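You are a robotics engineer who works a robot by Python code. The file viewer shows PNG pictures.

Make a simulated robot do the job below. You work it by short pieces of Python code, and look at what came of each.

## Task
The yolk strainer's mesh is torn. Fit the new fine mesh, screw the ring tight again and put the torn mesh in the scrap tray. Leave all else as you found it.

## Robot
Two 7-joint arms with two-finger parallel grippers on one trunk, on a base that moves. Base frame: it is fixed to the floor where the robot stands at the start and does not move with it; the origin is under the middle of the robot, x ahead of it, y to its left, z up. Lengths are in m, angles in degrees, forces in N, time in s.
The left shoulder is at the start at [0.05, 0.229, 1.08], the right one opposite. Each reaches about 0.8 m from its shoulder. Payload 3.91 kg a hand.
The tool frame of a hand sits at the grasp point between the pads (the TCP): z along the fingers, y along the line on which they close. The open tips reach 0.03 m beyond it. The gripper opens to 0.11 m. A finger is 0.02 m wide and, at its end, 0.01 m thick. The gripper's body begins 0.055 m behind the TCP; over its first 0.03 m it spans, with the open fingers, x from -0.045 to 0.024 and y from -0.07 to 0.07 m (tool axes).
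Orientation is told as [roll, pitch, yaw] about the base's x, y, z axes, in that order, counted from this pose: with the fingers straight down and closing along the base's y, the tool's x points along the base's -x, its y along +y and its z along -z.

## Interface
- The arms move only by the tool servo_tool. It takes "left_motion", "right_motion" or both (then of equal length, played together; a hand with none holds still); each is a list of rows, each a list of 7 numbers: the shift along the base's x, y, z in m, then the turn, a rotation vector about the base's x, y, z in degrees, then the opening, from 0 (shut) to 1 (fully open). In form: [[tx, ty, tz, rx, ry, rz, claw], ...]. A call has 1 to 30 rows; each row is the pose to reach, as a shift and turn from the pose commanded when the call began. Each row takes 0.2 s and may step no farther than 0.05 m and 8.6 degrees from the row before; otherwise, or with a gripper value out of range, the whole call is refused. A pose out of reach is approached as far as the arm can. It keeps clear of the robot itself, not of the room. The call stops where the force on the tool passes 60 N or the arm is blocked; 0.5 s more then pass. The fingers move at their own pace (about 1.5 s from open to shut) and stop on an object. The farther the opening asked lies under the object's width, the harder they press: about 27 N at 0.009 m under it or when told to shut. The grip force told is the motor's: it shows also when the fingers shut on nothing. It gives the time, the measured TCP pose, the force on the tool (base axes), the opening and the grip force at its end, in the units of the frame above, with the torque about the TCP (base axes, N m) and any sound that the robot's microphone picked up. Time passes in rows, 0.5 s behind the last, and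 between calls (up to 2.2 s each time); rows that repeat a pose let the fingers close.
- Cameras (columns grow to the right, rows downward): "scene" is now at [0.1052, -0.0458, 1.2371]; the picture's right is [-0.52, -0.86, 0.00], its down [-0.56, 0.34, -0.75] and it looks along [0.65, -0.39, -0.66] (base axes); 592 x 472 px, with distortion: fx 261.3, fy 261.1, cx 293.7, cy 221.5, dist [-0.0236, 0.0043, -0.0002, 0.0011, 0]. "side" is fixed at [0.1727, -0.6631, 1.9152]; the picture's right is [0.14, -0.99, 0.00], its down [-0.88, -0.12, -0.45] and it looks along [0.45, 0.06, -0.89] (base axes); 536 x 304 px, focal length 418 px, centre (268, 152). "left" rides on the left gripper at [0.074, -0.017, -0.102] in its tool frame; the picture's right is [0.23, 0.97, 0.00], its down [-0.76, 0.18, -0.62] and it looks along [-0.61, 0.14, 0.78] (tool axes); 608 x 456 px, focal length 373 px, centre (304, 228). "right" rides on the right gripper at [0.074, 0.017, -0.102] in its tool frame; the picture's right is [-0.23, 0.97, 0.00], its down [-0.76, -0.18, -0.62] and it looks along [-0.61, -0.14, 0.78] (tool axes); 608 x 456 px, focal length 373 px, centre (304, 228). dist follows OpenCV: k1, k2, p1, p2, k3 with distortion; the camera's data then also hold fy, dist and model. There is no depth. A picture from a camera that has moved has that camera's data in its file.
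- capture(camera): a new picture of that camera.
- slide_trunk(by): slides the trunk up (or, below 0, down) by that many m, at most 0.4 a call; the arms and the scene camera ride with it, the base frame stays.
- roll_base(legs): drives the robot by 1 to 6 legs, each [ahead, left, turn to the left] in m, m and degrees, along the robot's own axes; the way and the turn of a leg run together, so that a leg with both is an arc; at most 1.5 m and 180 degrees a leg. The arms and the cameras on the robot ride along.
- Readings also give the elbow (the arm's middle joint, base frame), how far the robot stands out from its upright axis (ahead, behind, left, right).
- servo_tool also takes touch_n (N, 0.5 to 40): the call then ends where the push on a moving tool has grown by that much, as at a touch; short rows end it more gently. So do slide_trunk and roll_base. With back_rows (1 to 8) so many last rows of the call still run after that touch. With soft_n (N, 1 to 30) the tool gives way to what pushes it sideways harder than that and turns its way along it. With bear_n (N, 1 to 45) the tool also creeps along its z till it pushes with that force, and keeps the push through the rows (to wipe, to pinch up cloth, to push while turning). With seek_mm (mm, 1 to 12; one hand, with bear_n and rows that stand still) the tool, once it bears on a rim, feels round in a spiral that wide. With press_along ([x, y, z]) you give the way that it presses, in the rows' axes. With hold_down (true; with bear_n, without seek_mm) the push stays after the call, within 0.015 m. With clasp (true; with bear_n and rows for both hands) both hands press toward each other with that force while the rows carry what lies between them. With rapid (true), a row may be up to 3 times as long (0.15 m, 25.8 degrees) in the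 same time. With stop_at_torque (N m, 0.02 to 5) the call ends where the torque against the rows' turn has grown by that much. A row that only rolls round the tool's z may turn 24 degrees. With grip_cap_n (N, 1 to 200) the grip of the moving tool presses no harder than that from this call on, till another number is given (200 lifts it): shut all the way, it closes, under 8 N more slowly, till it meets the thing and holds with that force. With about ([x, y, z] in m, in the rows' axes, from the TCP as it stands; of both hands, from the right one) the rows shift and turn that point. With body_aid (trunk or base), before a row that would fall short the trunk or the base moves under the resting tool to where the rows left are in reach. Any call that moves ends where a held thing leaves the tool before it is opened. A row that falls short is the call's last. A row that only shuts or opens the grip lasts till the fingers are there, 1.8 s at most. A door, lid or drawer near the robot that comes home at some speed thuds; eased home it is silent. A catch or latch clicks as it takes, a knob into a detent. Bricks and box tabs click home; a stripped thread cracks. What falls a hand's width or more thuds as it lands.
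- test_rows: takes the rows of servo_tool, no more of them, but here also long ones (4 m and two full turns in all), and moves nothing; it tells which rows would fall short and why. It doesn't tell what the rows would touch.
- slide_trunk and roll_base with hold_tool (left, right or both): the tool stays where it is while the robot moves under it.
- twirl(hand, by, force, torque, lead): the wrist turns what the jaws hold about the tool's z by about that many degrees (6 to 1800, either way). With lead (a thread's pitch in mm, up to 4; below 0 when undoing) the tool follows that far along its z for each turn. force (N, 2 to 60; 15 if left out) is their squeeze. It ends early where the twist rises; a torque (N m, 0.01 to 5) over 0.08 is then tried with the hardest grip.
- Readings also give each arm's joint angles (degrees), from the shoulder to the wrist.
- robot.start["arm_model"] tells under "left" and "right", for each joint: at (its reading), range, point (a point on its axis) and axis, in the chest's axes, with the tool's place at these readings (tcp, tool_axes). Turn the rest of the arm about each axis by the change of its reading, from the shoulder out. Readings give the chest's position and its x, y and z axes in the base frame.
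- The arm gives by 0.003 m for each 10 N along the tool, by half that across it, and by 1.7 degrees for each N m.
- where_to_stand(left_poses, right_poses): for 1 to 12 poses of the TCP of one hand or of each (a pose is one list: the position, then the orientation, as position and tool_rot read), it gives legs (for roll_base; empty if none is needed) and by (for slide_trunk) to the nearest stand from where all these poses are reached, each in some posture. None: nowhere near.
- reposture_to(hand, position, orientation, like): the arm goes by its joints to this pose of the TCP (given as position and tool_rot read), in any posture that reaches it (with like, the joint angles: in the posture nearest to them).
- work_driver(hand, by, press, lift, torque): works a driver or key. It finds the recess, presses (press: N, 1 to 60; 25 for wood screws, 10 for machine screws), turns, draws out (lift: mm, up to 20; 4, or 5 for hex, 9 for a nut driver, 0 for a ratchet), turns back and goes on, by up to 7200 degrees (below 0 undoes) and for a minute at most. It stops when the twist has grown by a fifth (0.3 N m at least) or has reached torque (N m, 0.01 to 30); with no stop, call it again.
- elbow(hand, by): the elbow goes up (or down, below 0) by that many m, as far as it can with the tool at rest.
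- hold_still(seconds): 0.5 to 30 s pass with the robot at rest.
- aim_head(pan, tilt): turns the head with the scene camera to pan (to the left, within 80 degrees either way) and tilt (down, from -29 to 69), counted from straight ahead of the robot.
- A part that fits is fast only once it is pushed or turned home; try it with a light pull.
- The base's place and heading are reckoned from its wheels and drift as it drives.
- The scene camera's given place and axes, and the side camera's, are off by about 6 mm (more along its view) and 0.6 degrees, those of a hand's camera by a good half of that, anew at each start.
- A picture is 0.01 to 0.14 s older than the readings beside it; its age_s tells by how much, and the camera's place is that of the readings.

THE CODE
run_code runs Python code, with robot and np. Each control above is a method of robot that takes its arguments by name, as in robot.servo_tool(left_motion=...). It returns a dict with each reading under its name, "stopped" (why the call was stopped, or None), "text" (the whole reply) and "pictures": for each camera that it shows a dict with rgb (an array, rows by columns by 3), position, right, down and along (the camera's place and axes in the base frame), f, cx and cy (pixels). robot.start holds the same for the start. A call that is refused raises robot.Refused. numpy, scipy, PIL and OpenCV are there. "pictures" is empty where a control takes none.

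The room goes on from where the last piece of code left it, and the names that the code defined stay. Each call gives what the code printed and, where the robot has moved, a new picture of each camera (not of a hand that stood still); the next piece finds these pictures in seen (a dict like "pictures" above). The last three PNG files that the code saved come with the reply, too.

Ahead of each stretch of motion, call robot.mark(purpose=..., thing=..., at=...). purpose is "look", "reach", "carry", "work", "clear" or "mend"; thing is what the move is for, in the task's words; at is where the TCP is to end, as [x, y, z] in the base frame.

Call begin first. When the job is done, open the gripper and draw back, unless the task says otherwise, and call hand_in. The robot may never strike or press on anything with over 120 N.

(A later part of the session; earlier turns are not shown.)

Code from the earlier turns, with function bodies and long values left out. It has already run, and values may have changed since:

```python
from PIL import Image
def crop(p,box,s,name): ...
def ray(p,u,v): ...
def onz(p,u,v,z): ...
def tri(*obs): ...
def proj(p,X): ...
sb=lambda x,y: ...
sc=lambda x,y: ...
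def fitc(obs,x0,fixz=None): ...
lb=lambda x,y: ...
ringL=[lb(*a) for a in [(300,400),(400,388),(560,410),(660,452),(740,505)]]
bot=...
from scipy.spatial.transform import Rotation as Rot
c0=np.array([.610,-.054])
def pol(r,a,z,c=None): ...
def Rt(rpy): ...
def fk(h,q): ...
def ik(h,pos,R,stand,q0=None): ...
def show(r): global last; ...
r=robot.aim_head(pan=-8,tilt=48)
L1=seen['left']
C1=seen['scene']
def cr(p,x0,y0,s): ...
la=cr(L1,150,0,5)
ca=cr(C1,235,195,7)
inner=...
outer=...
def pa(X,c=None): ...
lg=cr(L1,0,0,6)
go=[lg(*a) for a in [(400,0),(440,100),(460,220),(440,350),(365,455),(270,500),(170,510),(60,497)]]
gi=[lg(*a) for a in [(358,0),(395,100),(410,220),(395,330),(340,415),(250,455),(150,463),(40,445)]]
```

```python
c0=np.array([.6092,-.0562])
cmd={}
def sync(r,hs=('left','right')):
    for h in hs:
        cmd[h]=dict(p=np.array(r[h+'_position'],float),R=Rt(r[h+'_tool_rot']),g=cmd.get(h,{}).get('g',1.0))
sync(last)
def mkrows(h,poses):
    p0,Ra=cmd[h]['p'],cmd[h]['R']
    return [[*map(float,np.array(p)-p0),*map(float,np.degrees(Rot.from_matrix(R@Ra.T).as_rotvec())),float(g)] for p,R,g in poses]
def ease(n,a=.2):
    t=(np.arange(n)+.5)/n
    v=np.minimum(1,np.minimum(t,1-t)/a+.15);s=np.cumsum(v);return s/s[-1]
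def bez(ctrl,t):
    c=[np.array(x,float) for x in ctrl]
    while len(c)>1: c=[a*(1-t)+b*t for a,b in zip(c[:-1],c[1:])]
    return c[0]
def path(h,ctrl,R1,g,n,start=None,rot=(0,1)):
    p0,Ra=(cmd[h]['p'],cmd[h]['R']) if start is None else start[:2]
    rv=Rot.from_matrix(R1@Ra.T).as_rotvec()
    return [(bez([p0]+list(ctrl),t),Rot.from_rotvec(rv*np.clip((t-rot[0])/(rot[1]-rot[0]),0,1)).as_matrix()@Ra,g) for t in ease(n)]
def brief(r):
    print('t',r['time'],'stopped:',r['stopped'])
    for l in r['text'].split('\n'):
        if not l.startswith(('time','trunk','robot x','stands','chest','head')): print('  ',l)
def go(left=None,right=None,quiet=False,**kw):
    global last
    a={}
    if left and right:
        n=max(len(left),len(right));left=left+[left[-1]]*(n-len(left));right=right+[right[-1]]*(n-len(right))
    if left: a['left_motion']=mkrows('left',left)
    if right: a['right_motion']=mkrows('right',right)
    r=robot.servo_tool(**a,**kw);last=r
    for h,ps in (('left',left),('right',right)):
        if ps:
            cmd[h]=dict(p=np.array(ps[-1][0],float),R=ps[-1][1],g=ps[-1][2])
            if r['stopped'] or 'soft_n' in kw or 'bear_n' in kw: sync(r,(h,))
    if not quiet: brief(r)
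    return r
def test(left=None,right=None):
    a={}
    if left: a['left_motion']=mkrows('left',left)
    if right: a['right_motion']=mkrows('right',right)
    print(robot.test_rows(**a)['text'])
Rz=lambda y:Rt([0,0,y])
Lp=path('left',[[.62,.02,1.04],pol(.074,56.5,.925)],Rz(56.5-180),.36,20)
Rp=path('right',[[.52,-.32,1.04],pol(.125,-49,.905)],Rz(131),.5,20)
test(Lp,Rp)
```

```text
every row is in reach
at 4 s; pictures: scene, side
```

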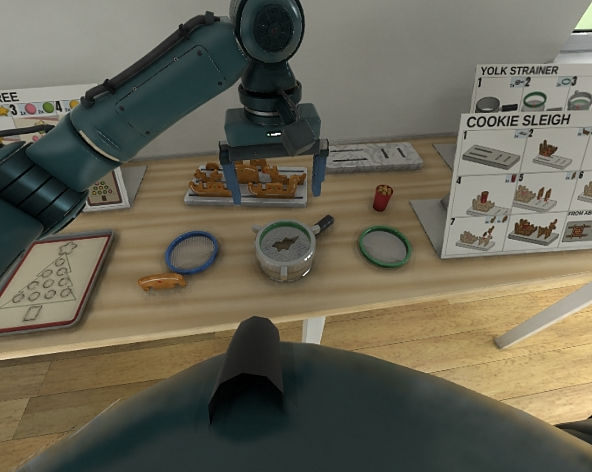

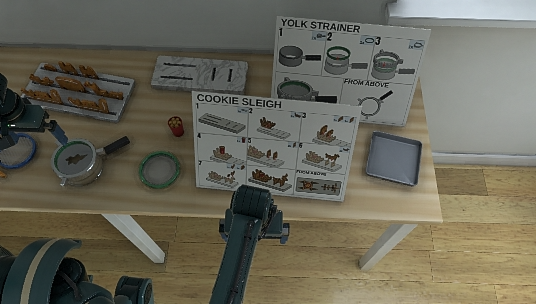

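```python
def Rlean(a,t):
    # camera outward at polar angle a, fingers leaning inward by t
    ax=np.array([-np.sin(np.radians(a)),np.cos(np.radians(a)),0])
    return Rot.from_rotvec(ax*np.radians(t)).as_matrix()@Rz(a+180)
print(Rlean(-49,15).round(2))
Lp=path('left',[[.62,.02,1.04],pol(.074,56.5,.925)],Rz(56.5-180),.36,20)
Rp=path('right',[[.52,-.32,1.04],pol(.143,-49,.895)],Rlean(-49,15),.5,20)
test(Lp,Rp)
robot.mark(purpose='reach',thing='strainer handle and ring lug',at=list(pol(.143,-49,.895)))
r=go(Lp,Rp)
```

```text
[[ 0.63 -0.75 -0.17]
 [-0.73 -0.66  0.2 ]
 [-0.26  0.   -0.97]]
every row is in reach
t 9.0 stopped: None
   left_position: [0.6499, 0.0062, 0.9245]
   left_tool_rot: [-0.1, 0.1, -123.6]
   left_wrist_force: [0.0, 0.9, -0.3]
   left_ft_torque: [-0.01, -0.03, -0.01]
   left_finger_gap: 0.0397
   left_gripper_force: 0.0
   left_joint angles: [82.6, 14.5, -86.5, 81.3, 82.6, -90.6, -63.0]
   left_elbow: [0.4845, 0.2576, 1.1131]
   right_position: [0.7015, -0.1633, 0.895]
   right_tool_rot: [-0.1, -15.0, 131.0]
   right_wrist_force: [-0.3, 0.3, 0.1]
   right_ft_torque: [0.01, 0.0, -0.02]
   right_finger_gap: 0.0553
   right_gripper_force: 0.1
   right_joint angles: [65.3, 29.1, -61.7, 74.6, 80.0, -97.1, -84.7]
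   right_elbow: [0.5075, -0.3959, 1.0413]
   left joints allow a turn about the tool's z of: [110.0, -240.0]
   right joints allow a turn about the tool's z of: [260.0, -80.0]
at 9 s; pictures: scene, right, left, side
```

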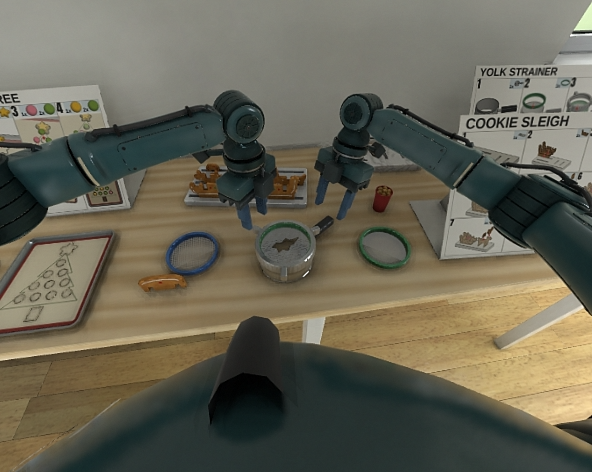

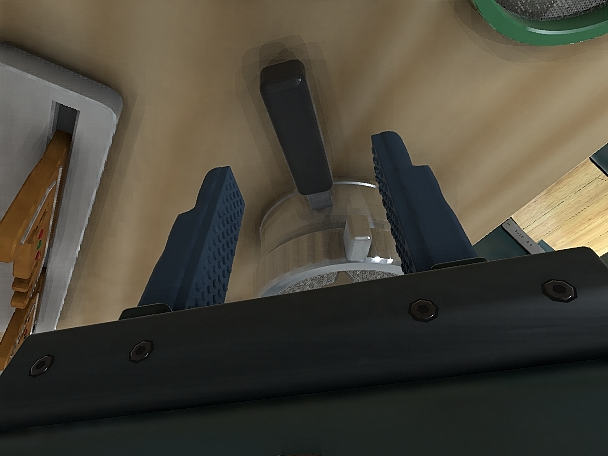

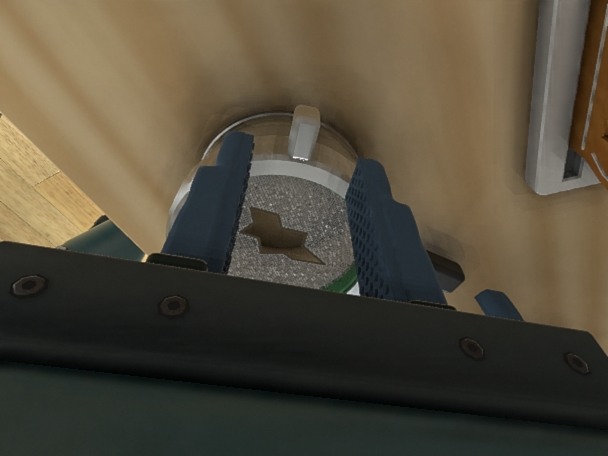

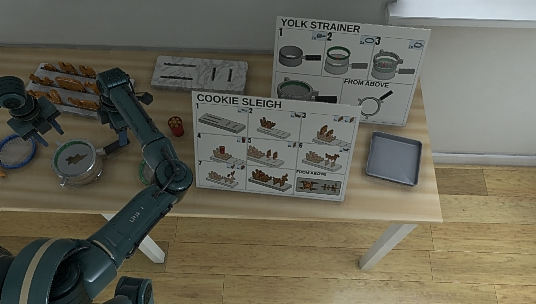

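```python
L2=seen['left'];R2=seen['right']
crop(L2,(150,90,390,300),5,'a.png')
crop(R2,(220,40,420,310),4,'b.png')
```

```text
at 9 s; pictures: a.png, b.png
```

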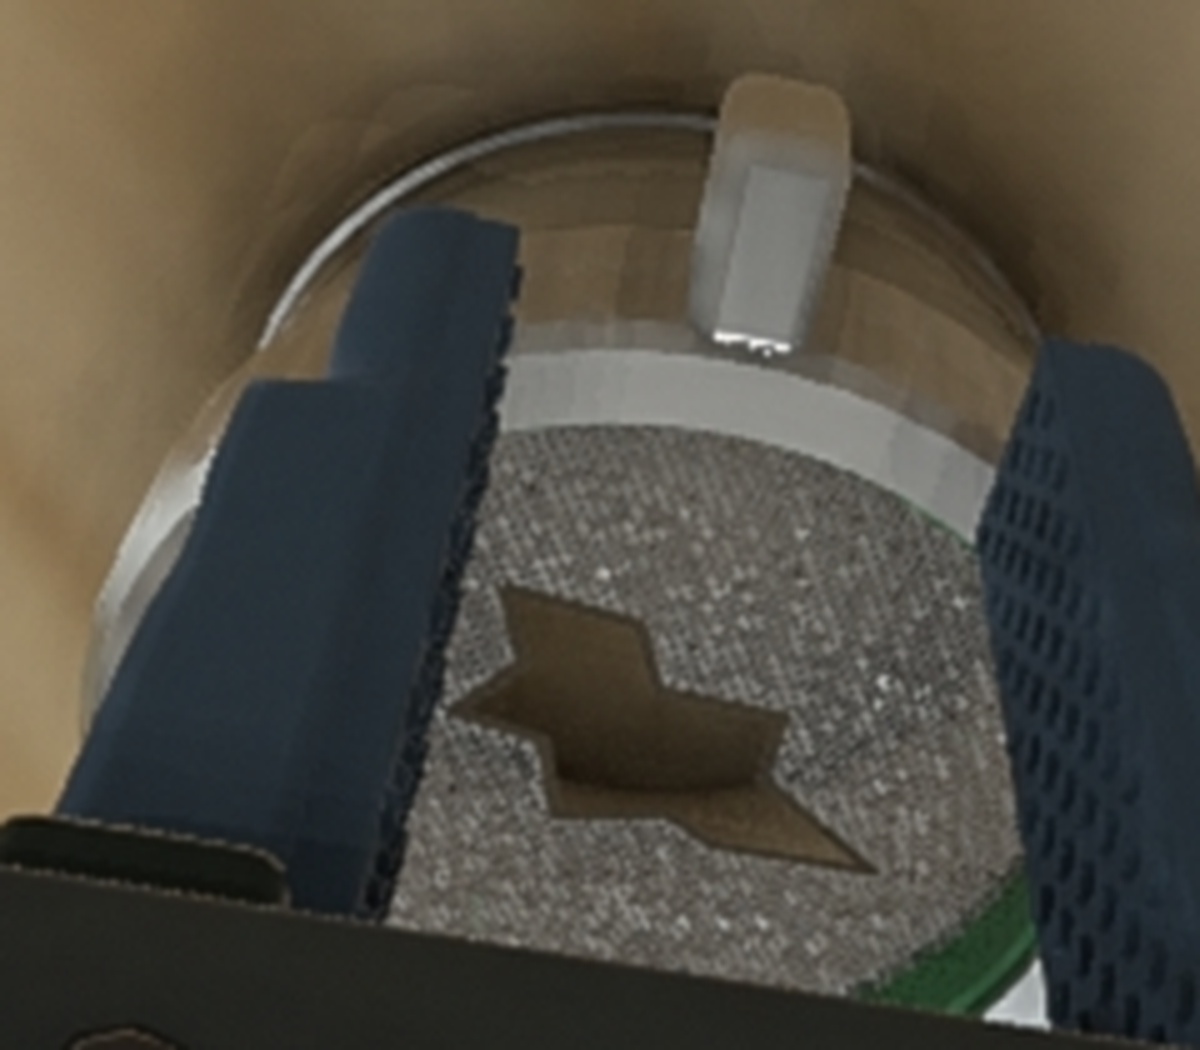

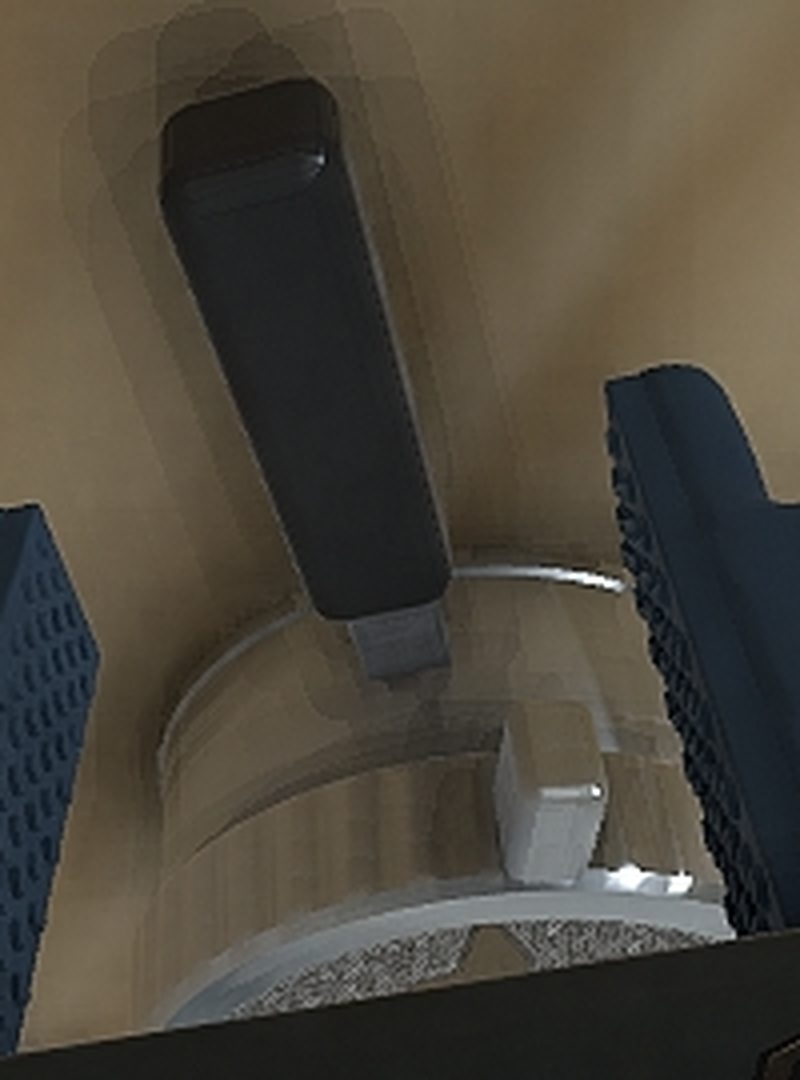

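```python
l2=cr(L2,150,90,5);r2=cr(R2,220,40,4)
print('tear tip',tri(l2(878,874),la(443,540)),tri(l2(502,585),la(828,508)),tri(l2(450,710),la(775,390)))
X,e=tri(l2(752,342),la(892,797));print('lug root',X,e,pa(X))
X,e=tri(l2(788,171),la(947,862));print('lug tip',X,e,pa(X))
for z in (.864,.867): print(z,[pa(onz(*l2(*a),z)) for a in [(752,342),(788,171),(712,335),(790,350),(748,165),(828,177)]])
in2=[l2(*a) for a in [(500,430),(620,424),(740,436),(850,473),(970,545)]]
print(fitc(in2+inner,[.61,-.056,.053,.868]))
in3=[r2(*a) for a in [(235,1015),(350,955),(480,925),(620,920),(730,938)]]
print(fitc(in3+inner,[.61,-.056,.053,.868]))
print('lugR',tri(r2(568,797),la(130,578)))
X,e=tri(r2(252,190),ca(675,152),sb(768,295));print('handle end',X,e,pa(X))
for z in (.826,.83,.834): print(z,[pa(onz(*r2(*a),z)) for a in [(252,190),(382,605),(165,205),(345,155),(312,605),(448,580)]])
bot2=[l2(*a) for a in [(262,340),(330,235),(450,148),(600,112),(700,113),(880,175),(980,255),(1040,335)]]
bot3=[r2(*a) for a in [(158,760),(190,685),(290,607),(470,565),(560,565),(625,580)]]
print('body',fitc(bot2+bot3+bot[:8],[.61,-.056,.056,.80]))
for z in (.80,): print(fitc(bot2,[.61,-.056,.056],z),fitc(bot3,[.61,-.056,.056],z))
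# finger tips vs model
for h,p in (('left',L2),('right',R2)):
    R=Rt(last[h+'_tool_rot']);T=np.array(last[h+'_position']);g=last[h+'_finger_gap']/2
    print(h,proj(p,[T+R@np.array([x,y,.03]) for y in (-g,g) for x in (-.01,.01)]).round(1))
print([np.round(l2(*a)[1:],1) for a in [(520,228),(1045,340),(978,540)]],[np.round(r2(*a)[1:],1) for a in [(40,505),(100,655),(608,382)]])
```

```text
tear tip (array([ 0.6302, -0.0854,  0.8528]), [0.0002, 0.0002]) (array([ 0.6049, -0.0282,  0.8524]), [0.0007, 0.0007]) (array([ 0.5908, -0.0424,  0.8521]), [0.0003, 0.0003])
lug root [ 0.6442 -0.0031  0.8644] [0.0, 0.0] (0.0636, 56.6)
lug tip [0.6533 0.0111 0.8631] [0.0002, 0.0002] (0.0805, 56.8)
0.864 [(0.0634, 56.6), (0.0809, 57.0), (0.0634, 60.1), (0.0635, 53.2), (0.0807, 59.6), (0.0812, 54.4)]
0.867 [(0.0649, 56.9), (0.0821, 57.2), (0.0649, 60.3), (0.065, 53.6), (0.0819, 59.7), (0.0824, 54.7)]
(array([ 0.61  , -0.0563,  0.0533,  0.8652]), np.float64(0.0006))
(array([ 0.6091, -0.0565,  0.0528,  0.8679]), np.float64(0.0006))
lugR (array([ 0.6472, -0.1288,  0.8668]), [0.001, 0.001])
handle end [ 0.7081 -0.1692  0.8301] [0.0031, 0.0027, 0.0013] (0.1502, -48.8)
0.826 [(0.1471, -47.4), (0.077, -46.3), (0.1484, -43.6), (0.1486, -51.6), (0.0809, -39.4), (0.0797, -53.8)]
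0.83 [(0.1495, -47.6), (0.0813, -46.9), (0.1507, -44.0), (0.1511, -51.6), (0.085, -40.4), (0.084, -53.8)]
0.834 [(0.152, -47.9), (0.0856, -47.3), (0.1531, -44.4), (0.1535, -51.7), (0.0891, -41.4), (0.0883, -53.7)]
body (array([ 0.6101, -0.0546,  0.0587,  0.8021]), np.float64(0.001))
(array([ 0.6095, -0.0554,  0.059 ]), np.float64(0.0003)) (array([ 0.6087, -0.0518,  0.0594]), np.float64(0.0005))
left [[251.4 180.7]
 [258.9 135.9]
 [344.8 199. ]
 [359.9 157.5]]
right [[247.5 202.9]
 [231.4 162.5]
 [376.4 177.6]
 [370.5 132.7]]
[array([253.5, 135.1]), array([358.5, 157.5]), array([345.1, 197.5])] [array([229.5, 165.8]), array([244.5, 203.2]), array([371.5, 135. ])]
at 9 s; pictures: none, as the robot has not moved
```

```python
c0=np.array([.6096,-.0560])
RL=.0745
def hold(h,g,n=1): return [(cmd[h]['p'],cmd[h]['R'],g)]*n
robot.mark(purpose='reach',thing='strainer handle and ring lug',at=list(pol(.130,-48.4,.838)))
Lp=path('left',[pol(RL,56.8,.880)],Rz(56.8-180),.30,6)
Rp=path('right',[pol(.130,-48.4,.838)],Rlean(-48.4,15),.36,6)
r=go(Lp,Rp,quiet=True);print(r['stopped'],r['left_wrist_force'],r['right_wrist_force'])
if not r['stopped']:
    r=go(hold('left',0,3),hold('right',0,3))
```

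```text
None [0.8, 0.5, 0.5] [-0.7, -0.4, -0.4]
t 11.8 stopped: None
   left_position: [0.6508, 0.0064, 0.8789]
   left_tool_rot: [0.0, 0.0, -123.3]
   left_wrist_force: [0.0, -0.9, 0.0]
   left_mean force: [0.11, -0.66, 0.05]
   left_ft_torque: [-0.05, 0.0, -0.01]
   left_finger_gap: 0.0112
   left_gripper_force: 27.1
   left_joint angles: [79.2, 14.0, -89.7, 79.3, 80.1, -85.8, -63.7]
   left_elbow: [0.4832, 0.2543, 1.0954]
   right_position: [0.695, -0.153, 0.8391]
   right_tool_rot: [-0.1, -15.0, 131.8]
   right_wrist_force: [0.1, 1.7, 0.0]
   right_mean force: [0.29, 1.13, 0.18]
   right_ft_torque: [0.0, -0.04, -0.04]
   right_finger_gap: 0.0215
   right_gripper_force: 27.2
   right_joint angles: [60.5, 27.2, -63.6, 72.3, 76.7, -91.5, -87.0]
   right_elbow: [0.4995, -0.3843, 1.0208]
   left joints allow a turn about the tool's z of: [100.0, -240.0]
   right joints allow a turn about the tool's z of: [270.0, -80.0]
at 12 s; pictures: scene, right, left, side
```

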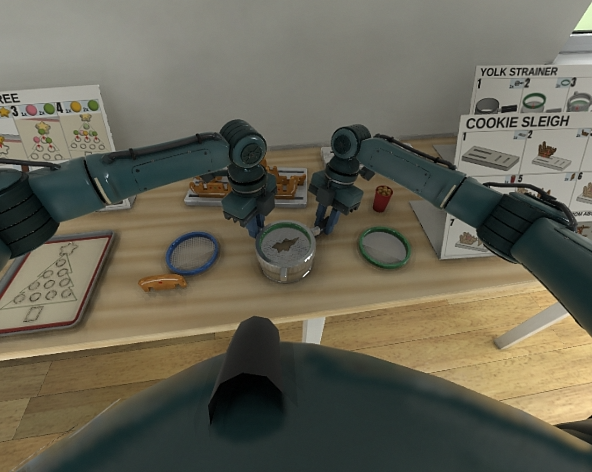

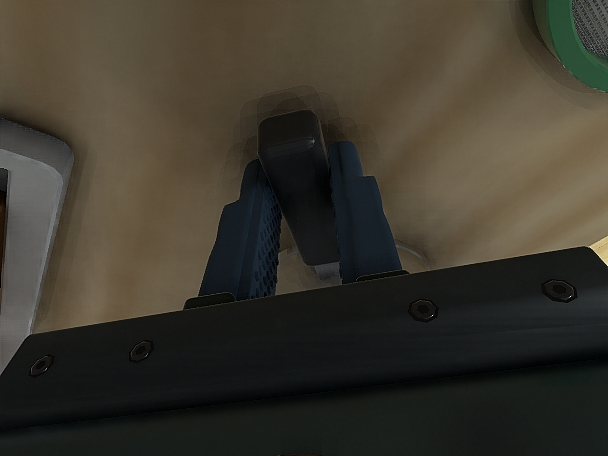

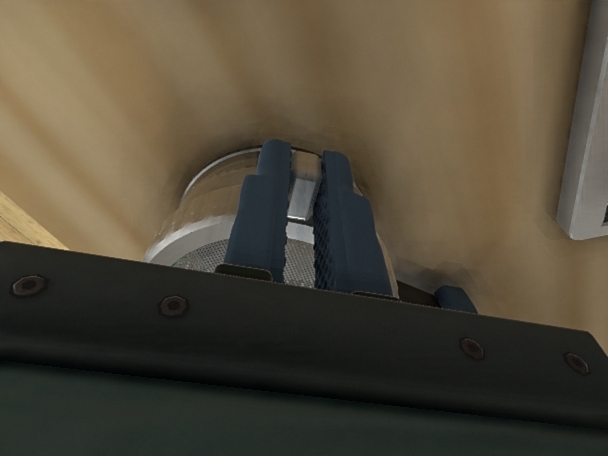

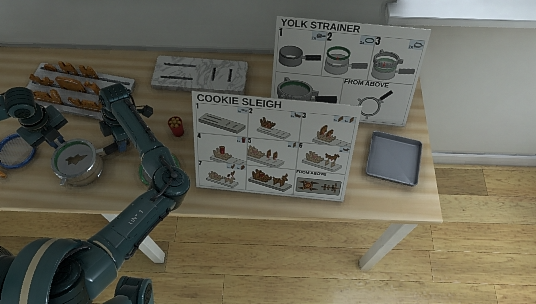

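```python
def arc(a0,a1,z0,z1,n,g=0,r=None,a=.2):
    r=RL if r is None else r
    return [(pol(r,a0+(a1-a0)*t,z0+(z1-z0)*t),Rz(a0+(a1-a0)*t-180),g) for t in ease(n,a)]
robot.mark(purpose='work',thing='ring',at=list(pol(RL,85,.880)))
r=go(arc(56.8,85,.880,.8803,9))
```

```text
t 14.0 stopped: None
   left_position: [0.6161, 0.0191, 0.8796]
   left_tool_rot: [0.3, -0.2, -95.4]
   left_wrist_force: [0.1, -0.7, -0.6]
   left_ft_torque: [-0.07, 0.01, -0.17]
   left_finger_gap: 0.0112
   left_gripper_force: 27.3
   left_joint angles: [78.0, 19.3, -89.2, 90.1, 78.6, -86.7, -30.3]
   left_elbow: [0.4705, 0.2828, 1.0912]
   right_position: [0.695, -0.1531, 0.8391]
   right_tool_rot: [0.0, -15.0, 131.8]
   right_wrist_force: [-1.4, 2.0, 1.0]
   right_ft_torque: [0.03, -0.03, 0.07]
   right_finger_gap: 0.0215
   right_gripper_force: 27.4
   right_joint angles: [60.4, 27.1, -63.6, 72.2, 76.7, -91.6, -87.0]
   right_elbow: [0.4995, -0.3843, 1.0208]
   left joints allow a turn about the tool's z of: [140.0, -210.0]
at 14 s; pictures: scene, left, side
```

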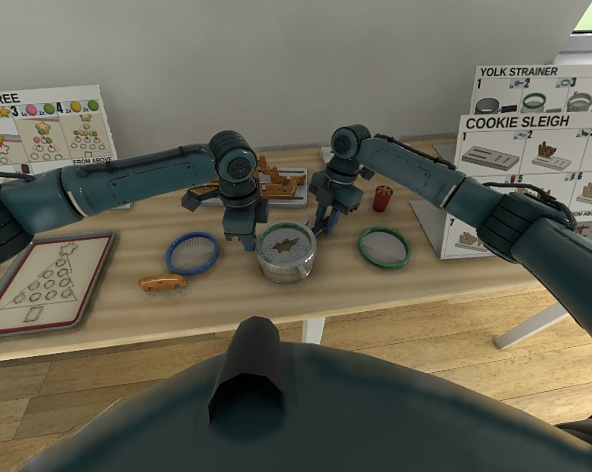

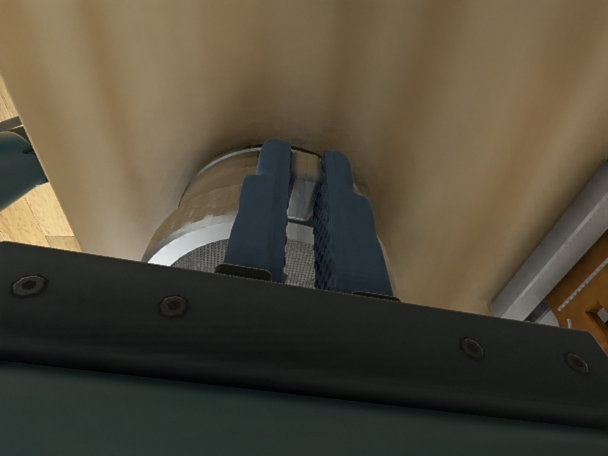

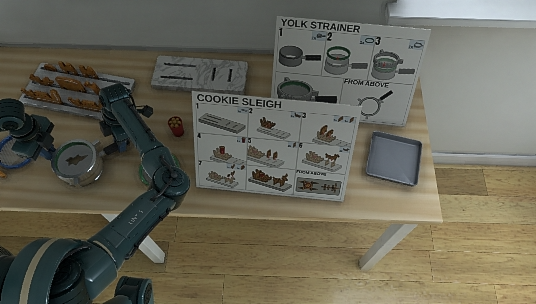

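```python
robot.mark(purpose='work',thing='ring',at=list(pol(RL,192,.8815)))
r=go(arc(85,192,.8803,.8815,17))
L3=robot.capture(camera='left')['pictures']['left'];C3=robot.capture(camera='scene')['pictures']['scene'];R3=robot.capture(camera='right')['pictures']['right']
crop(C3,(235,195,345,295),8,'a.png');crop(L3,(130,120,410,300),4,'b.png')
```

```text
t 17.8 stopped: None
   left_position: [0.5358, -0.0718, 0.8807]
   left_tool_rot: [0.2, -0.2, 12.0]
   left_wrist_force: [-1.8, 1.7, 0.1]
   left_ft_torque: [-0.03, -0.02, 0.05]
   left_finger_gap: 0.0112
   left_gripper_force: 26.9
   left_joint angles: [70.3, 8.0, -83.8, 98.4, 71.0, -96.1, 94.4]
   left_elbow: [0.4776, 0.2232, 1.0451]
   right_position: [0.6951, -0.1515, 0.8384]
   right_tool_rot: [0.0, -15.2, 131.7]
   right_wrist_force: [0.4, -0.2, 1.1]
   right_ft_torque: [0.05, 0.02, 0.03]
   right_finger_gap: 0.0215
   right_gripper_force: 27.2
   right_joint angles: [61.6, 27.7, -65.2, 72.3, 78.2, -90.9, -86.6]
   right_elbow: [0.5024, -0.39, 1.0207]
   left joints allow a turn about the tool's z of: [270.0, -90.0]
at 18 s; pictures: scene, left, side, a.png, b.png
```

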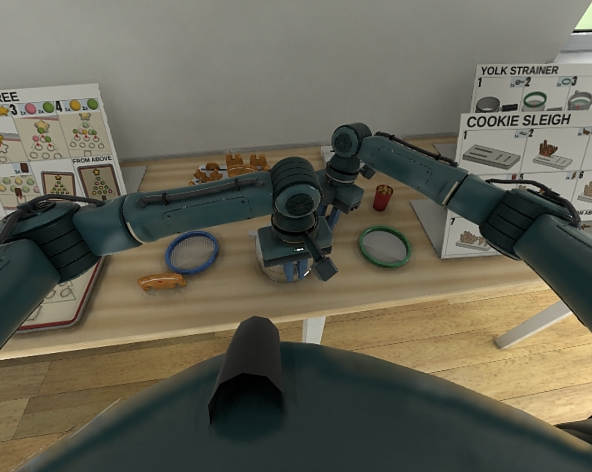

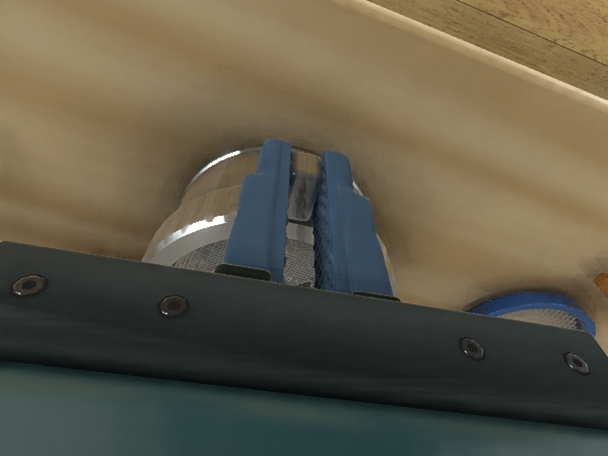

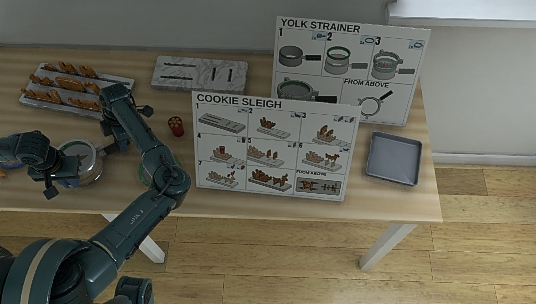

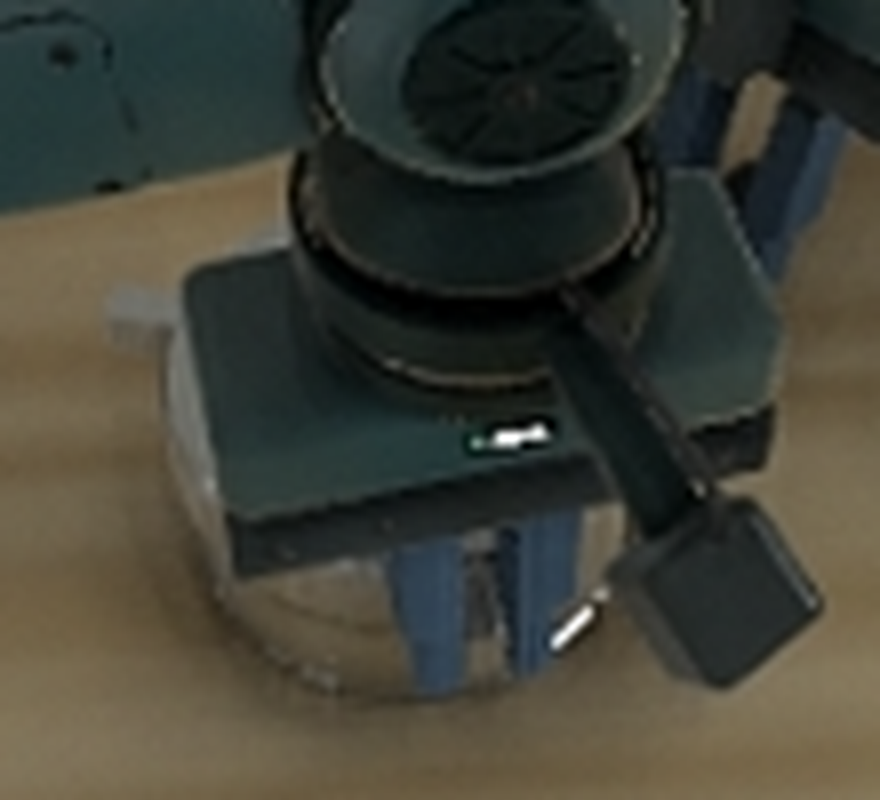

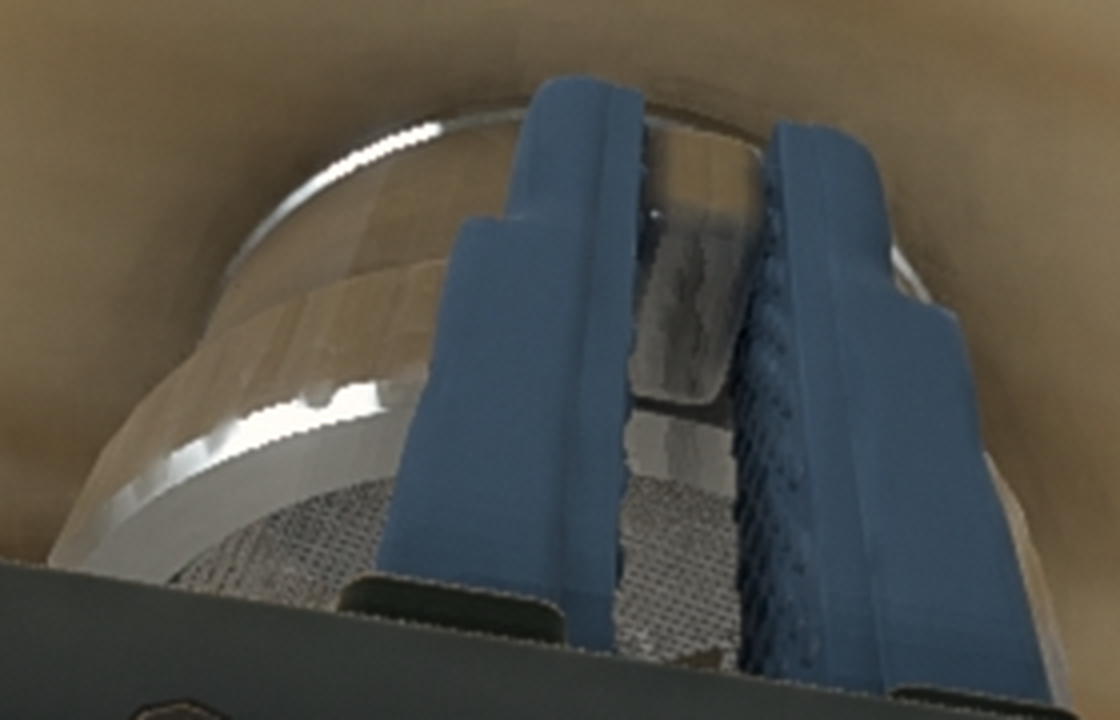

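```python
def hop(a0,a1,z0,z1,g=.32,h=.027):
    s=np.sign(a1-a0)
    ps=[(pol(RL,a0,z0),Rz(a0-180),g),(pol(RL,a0+s*.5,z0+.010),Rz(a0+s*.5-180),g),(pol(RL,a0+s*3,z0+.022),Rz(a0+s*3-180),g)]
    n=int(np.ceil((abs(a1-a0)-6)/8.3))
    for i in range(1,n):
        a=a0+s*3+(a1-a0-s*6)*i/n
        ps.append((pol(RL,a,z0+(z1-z0)*i/n+h),Rz(a-180),g))
    ps+=[(pol(RL,a1-s*3,z1+.024),Rz(a1-s*3-180),g),(pol(RL,a1-s*.5,z1+.014),Rz(a1-s*.5-180),g),(pol(RL,a1,z1+.005),Rz(a1-180),g),(pol(RL,a1,z1),Rz(a1-180),g)]
    return ps
robot.mark(purpose='reach',thing='ring lug',at=list(pol(RL,72,.8815)))
ps=hop(192,72,.8815,.8815)
r=go(ps+[(ps[-1][0],ps[-1][1],0)]*2)
```

```text
t 23.9 stopped: None
   left_position: [0.6322, 0.0141, 0.8807]
   left_tool_rot: [-0.1, 0.1, -108.0]
   left_wrist_force: [1.3, -1.4, -0.2]
   left_mean force: [0.74, -0.63, 0.02]
   left_ft_torque: [-0.01, -0.04, 0.06]
   left_finger_gap: 0.0112
   left_gripper_force: 26.6
   left_joint angles: [78.1, 17.2, -87.9, 85.6, 78.8, -87.8, -45.6]
   left_elbow: [0.477, 0.2722, 1.0874]
   right_position: [0.6949, -0.1514, 0.8384]
   right_tool_rot: [-0.1, -15.0, 131.8]
   right_wrist_force: [-0.3, 0.0, 0.6]
   right_mean force: [-0.35, -0.3, 0.28]
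   right_ft_torque: [-0.01, 0.05, 0.04]
   right_finger_gap: 0.0215
   right_gripper_force: 27.4
   right_joint angles: [61.7, 27.7, -65.2, 72.5, 78.2, -91.1, -86.5]
   right_elbow: [0.5024, -0.39, 1.0207]
   left joints allow a turn about the tool's z of: [120.0, -230.0]
at 24 s; pictures: scene, left, side
```

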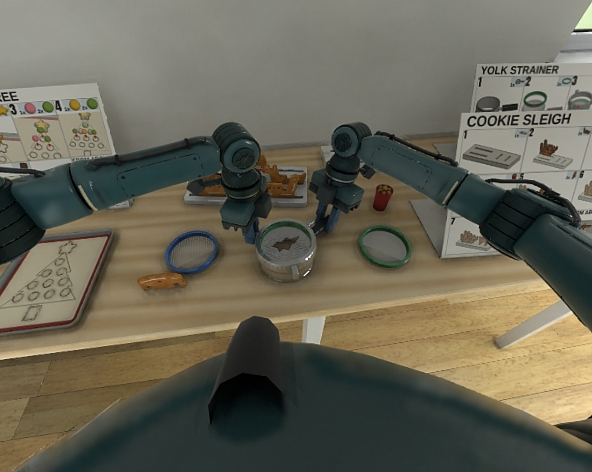

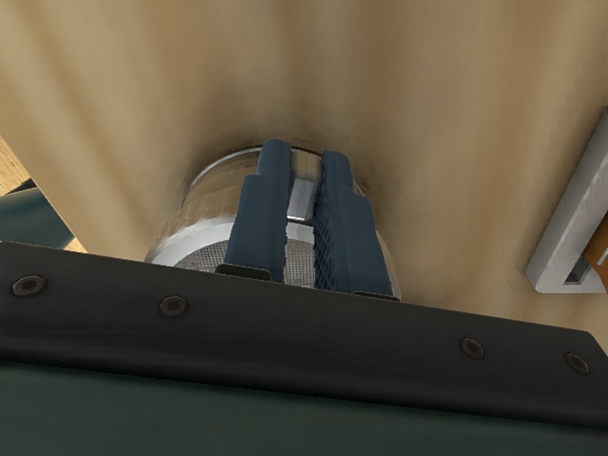

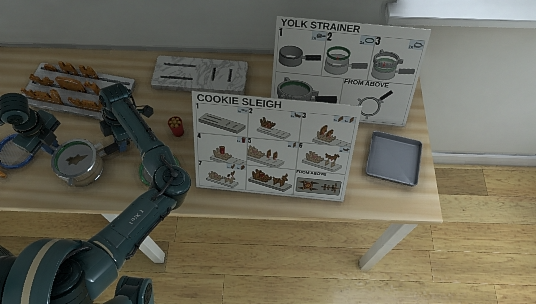

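```python
L4=seen['left']
robot.mark(purpose='work',thing='ring',at=list(pol(RL,192,.883)))
r=go(arc(72,192,.8815,.8832,19))
L5=robot.capture(camera='left')['pictures']['left']
a=np.vstack([np.array(Image.fromarray(p['rgb']).crop((130,125,410,285)).resize((1120,640),Image.LANCZOS)) for p in (L3,L5)]);Image.fromarray(a).save('a.png')
```

```text
t 28.1 stopped: None
   left_position: [0.5361, -0.0715, 0.882]
   left_tool_rot: [0.2, 0.0, 11.6]
   left_wrist_force: [-0.9, -0.3, -1.4]
   left_ft_torque: [-0.01, 0.01, -0.1]
   left_finger_gap: 0.0112
   left_gripper_force: 26.9
   left_joint angles: [68.6, 7.9, -81.8, 98.5, 69.6, -98.0, 93.3]
   left_elbow: [0.474, 0.2216, 1.0382]
   right_position: [0.6951, -0.1515, 0.8382]
   right_tool_rot: [0.0, -15.2, 131.8]
   right_wrist_force: [-0.3, 0.1, -0.3]
   right_ft_torque: [-0.02, 0.16, 0.05]
   right_finger_gap: 0.0215
   right_gripper_force: 26.9
   right_joint angles: [61.7, 27.6, -65.2, 72.2, 78.3, -91.1, -86.8]
   right_elbow: [0.5024, -0.39, 1.0207]
   left joints allow a turn about the tool's z of: [270.0, -90.0]
at 28 s; pictures: scene, left, side, a.png
```

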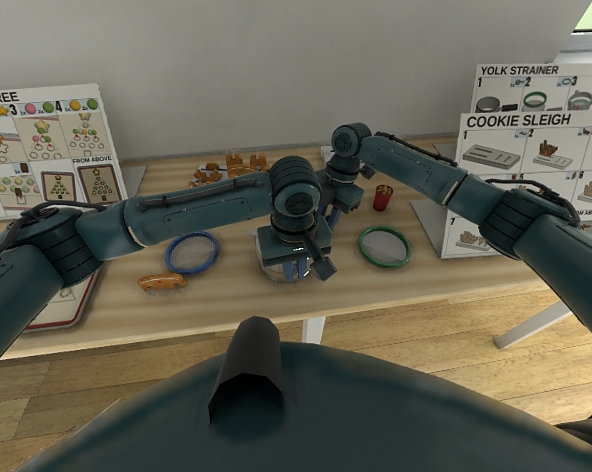

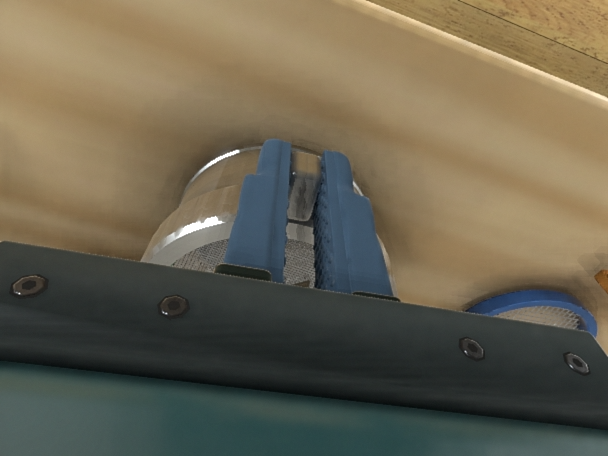

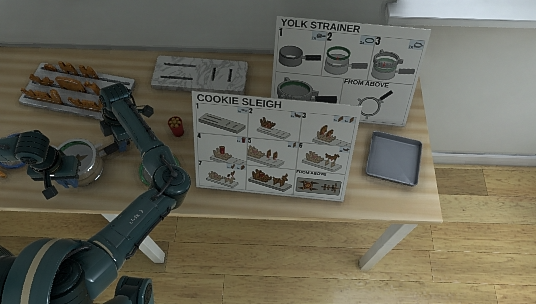

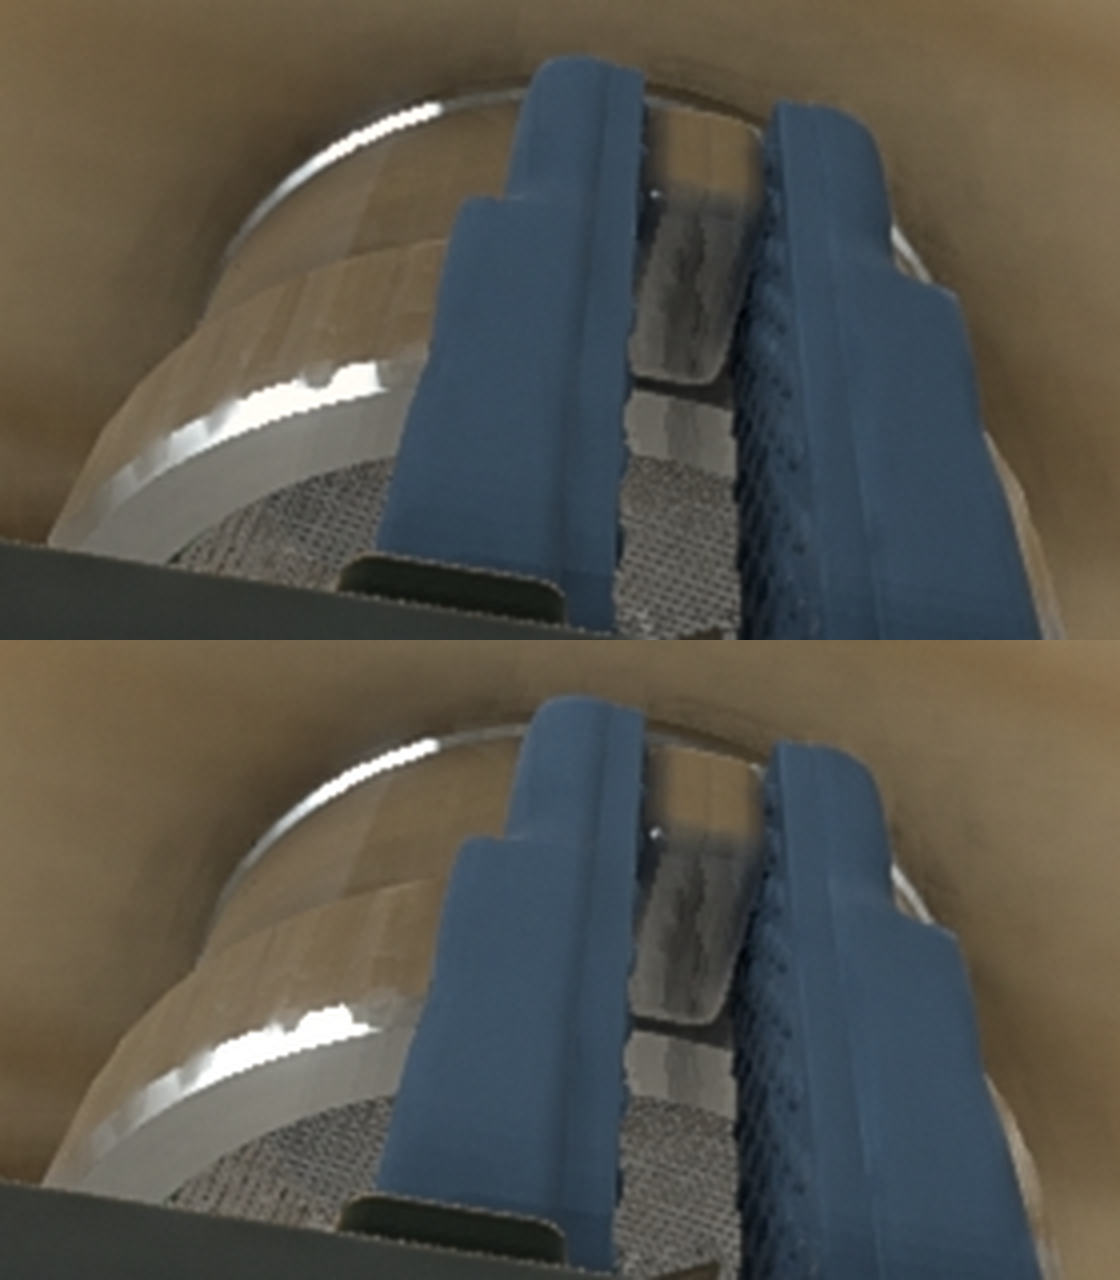

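```python
robot.mark(purpose='work',thing='ring',at=list(pol(RL,192,.887)))
r=go(path('left',[pol(RL,192,.887)],Rz(12),0,2)+[(pol(RL,192,.887),Rz(12),0)]*2)
L6=robot.capture(camera='left')['pictures']['left']
def stack(ps,box=(130,125,410,285),s=4,name='a.png'):
    a=np.vstack([np.array(Image.fromarray(p['rgb']).crop(box).resize((int((box[2]-box[0])*s),int((box[3]-box[1])*s)),Image.LANCZOS)) for p in ps]);Image.fromarray(a).save(name)
stack([L5,L6])
```

```text
t 28.9 stopped: None
   left_position: [0.5365, -0.0707, 0.8844]
   left_tool_rot: [0.2, 0.3, 11.6]
   left_wrist_force: [1.3, -0.4, -5.3]
   left_mean force: [0.43, -0.05, -5.87]
   left_ft_torque: [0.05, 0.27, -0.1]
   left_finger_gap: 0.0112
   left_gripper_force: 26.9
   left_joint angles: [68.7, 7.8, -81.5, 98.3, 70.2, -98.3, 93.1]
   left_elbow: [0.4747, 0.2217, 1.039]
   right_position: [0.6949, -0.1512, 0.8389]
   right_tool_rot: [0.4, -15.5, 131.8]
   right_wrist_force: [0.4, -0.3, 0.9]
   right_mean force: [-0.63, -0.05, 1.34]
   right_ft_torque: [0.11, 0.4, 0.06]
   right_finger_gap: 0.0215
   right_gripper_force: 26.9
   right_joint angles: [61.7, 27.4, -65.1, 71.8, 78.6, -91.4, -86.9]
   right_elbow: [0.5011, -0.3845, 1.0221]
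   left joints allow a turn about the tool's z of: [270.0, -80.0]
at 29 s; pictures: scene, side, a.png
```

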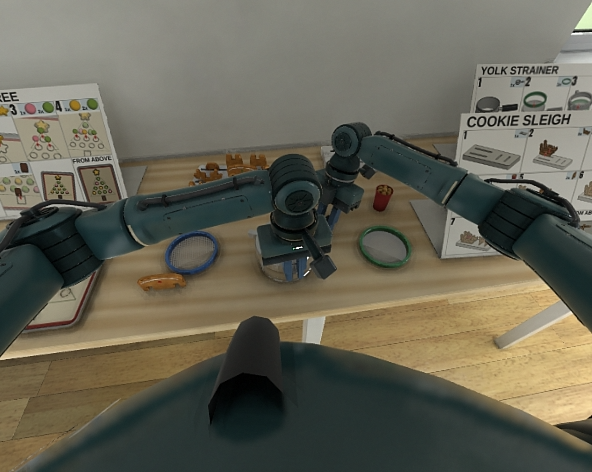

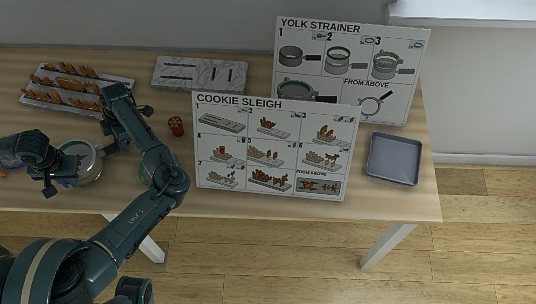

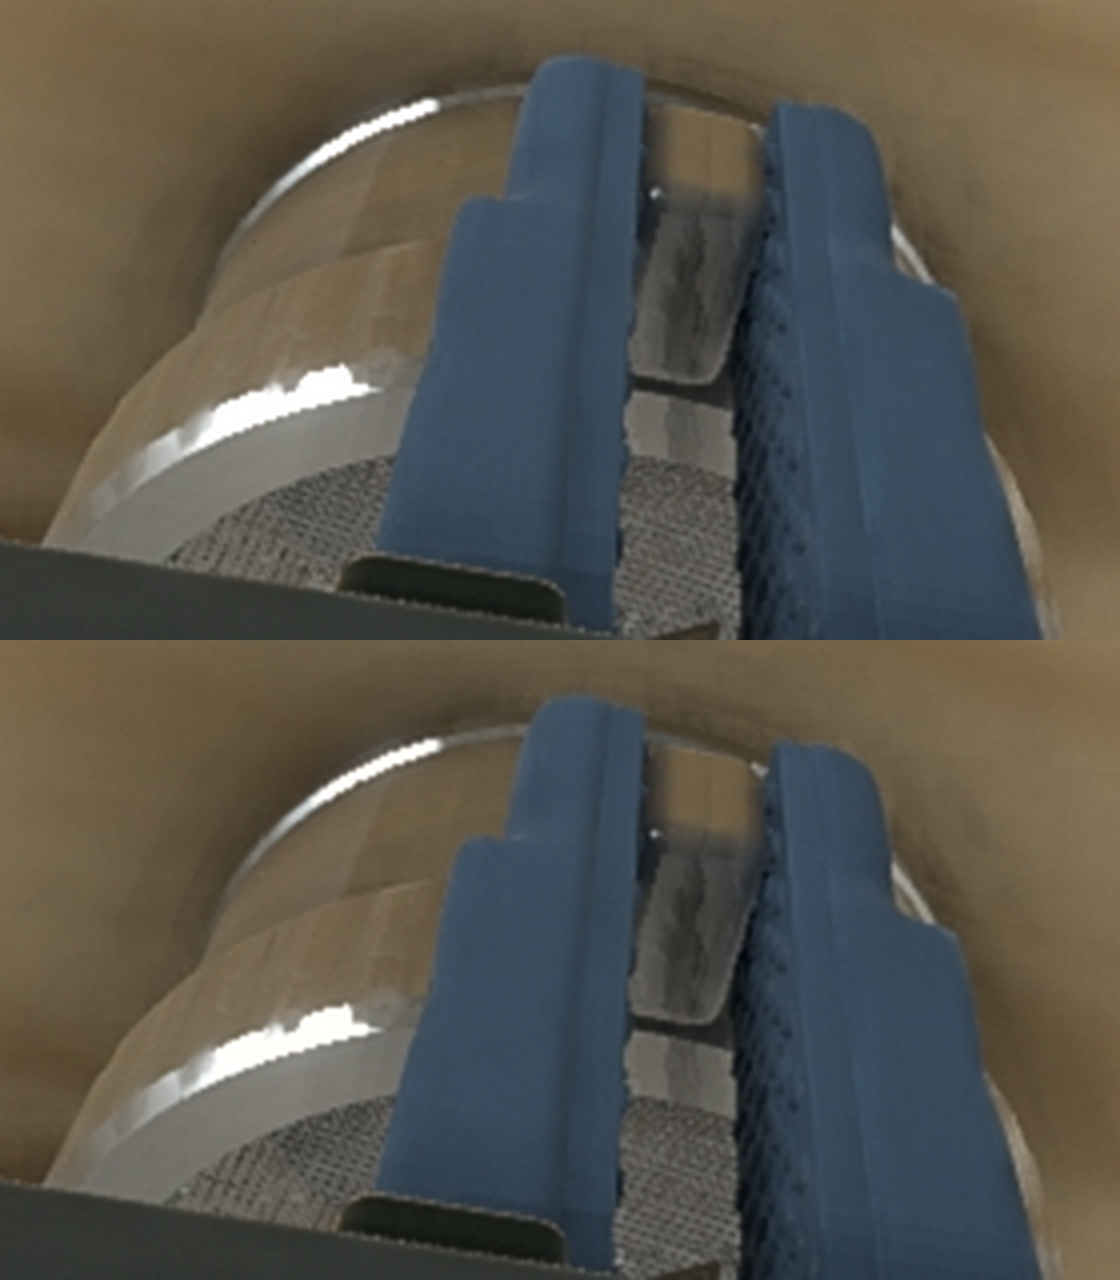

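```python
def undo(z0,z1,pull=.0022):
    robot.mark(purpose='reach',thing='ring lug',at=list(pol(RL,72,z0)))
    ps=[(pol(RL,192,z0),Rz(12),0)]+hop(192,72,z0,z0)
    r=go(ps+[(ps[-1][0],ps[-1][1],0)],quiet=True)
    print('grip',r['stopped'],r['left_finger_gap'],r['left_gripper_force'],r['left_wrist_force'],r['left_position'])
    if r['stopped'] or not .009<r['left_finger_gap']<.013: return r
    robot.mark(purpose='work',thing='ring',at=list(pol(RL,192,z1+pull)))
    ps=arc(72,192,z0,z1,19)
    for i,k in ((-3,.3),(-2,.7),(-1,1)): ps[i]=(ps[i][0]+[0,0,pull*k],ps[i][1],0)
    return go(ps)
r=undo(.8828,.8841)
L7=robot.capture(camera='left')['pictures']['left'];stack([L5,L7])
```

```text
grip None 0.0112 26.3 [0.0, -0.2, -0.4] [0.6329, 0.0149, 0.8817]
t 38.8 stopped: None
   left_position: [0.5343, -0.0702, 0.8849]
   left_tool_rot: [0.1, 0.5, 11.6]
   left_wrist_force: [-1.3, 0.4, -2.7]
   left_ft_torque: [-0.04, 0.27, -0.13]
   left_finger_gap: 0.0112
   left_gripper_force: 26.8
   left_joint angles: [66.5, 7.5, -79.2, 98.5, 68.1, -100.4, 92.3]
   left_elbow: [0.4703, 0.2177, 1.0293]
   right_position: [0.6951, -0.1512, 0.8382]
   right_tool_rot: [0.1, -15.2, 131.6]
   right_wrist_force: [0.7, 0.9, -0.3]
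   right_ft_torque: [0.01, 0.07, -0.12]
   right_finger_gap: 0.0215
   right_gripper_force: 27.3
   right_joint angles: [61.6, 27.5, -65.2, 72.1, 78.2, -91.0, -86.6]
   right_elbow: [0.5011, -0.3884, 1.0239]
   left joints allow a turn about the tool's z of: [270.0, -80.0]
at 39 s; pictures: scene, side, a.png
```

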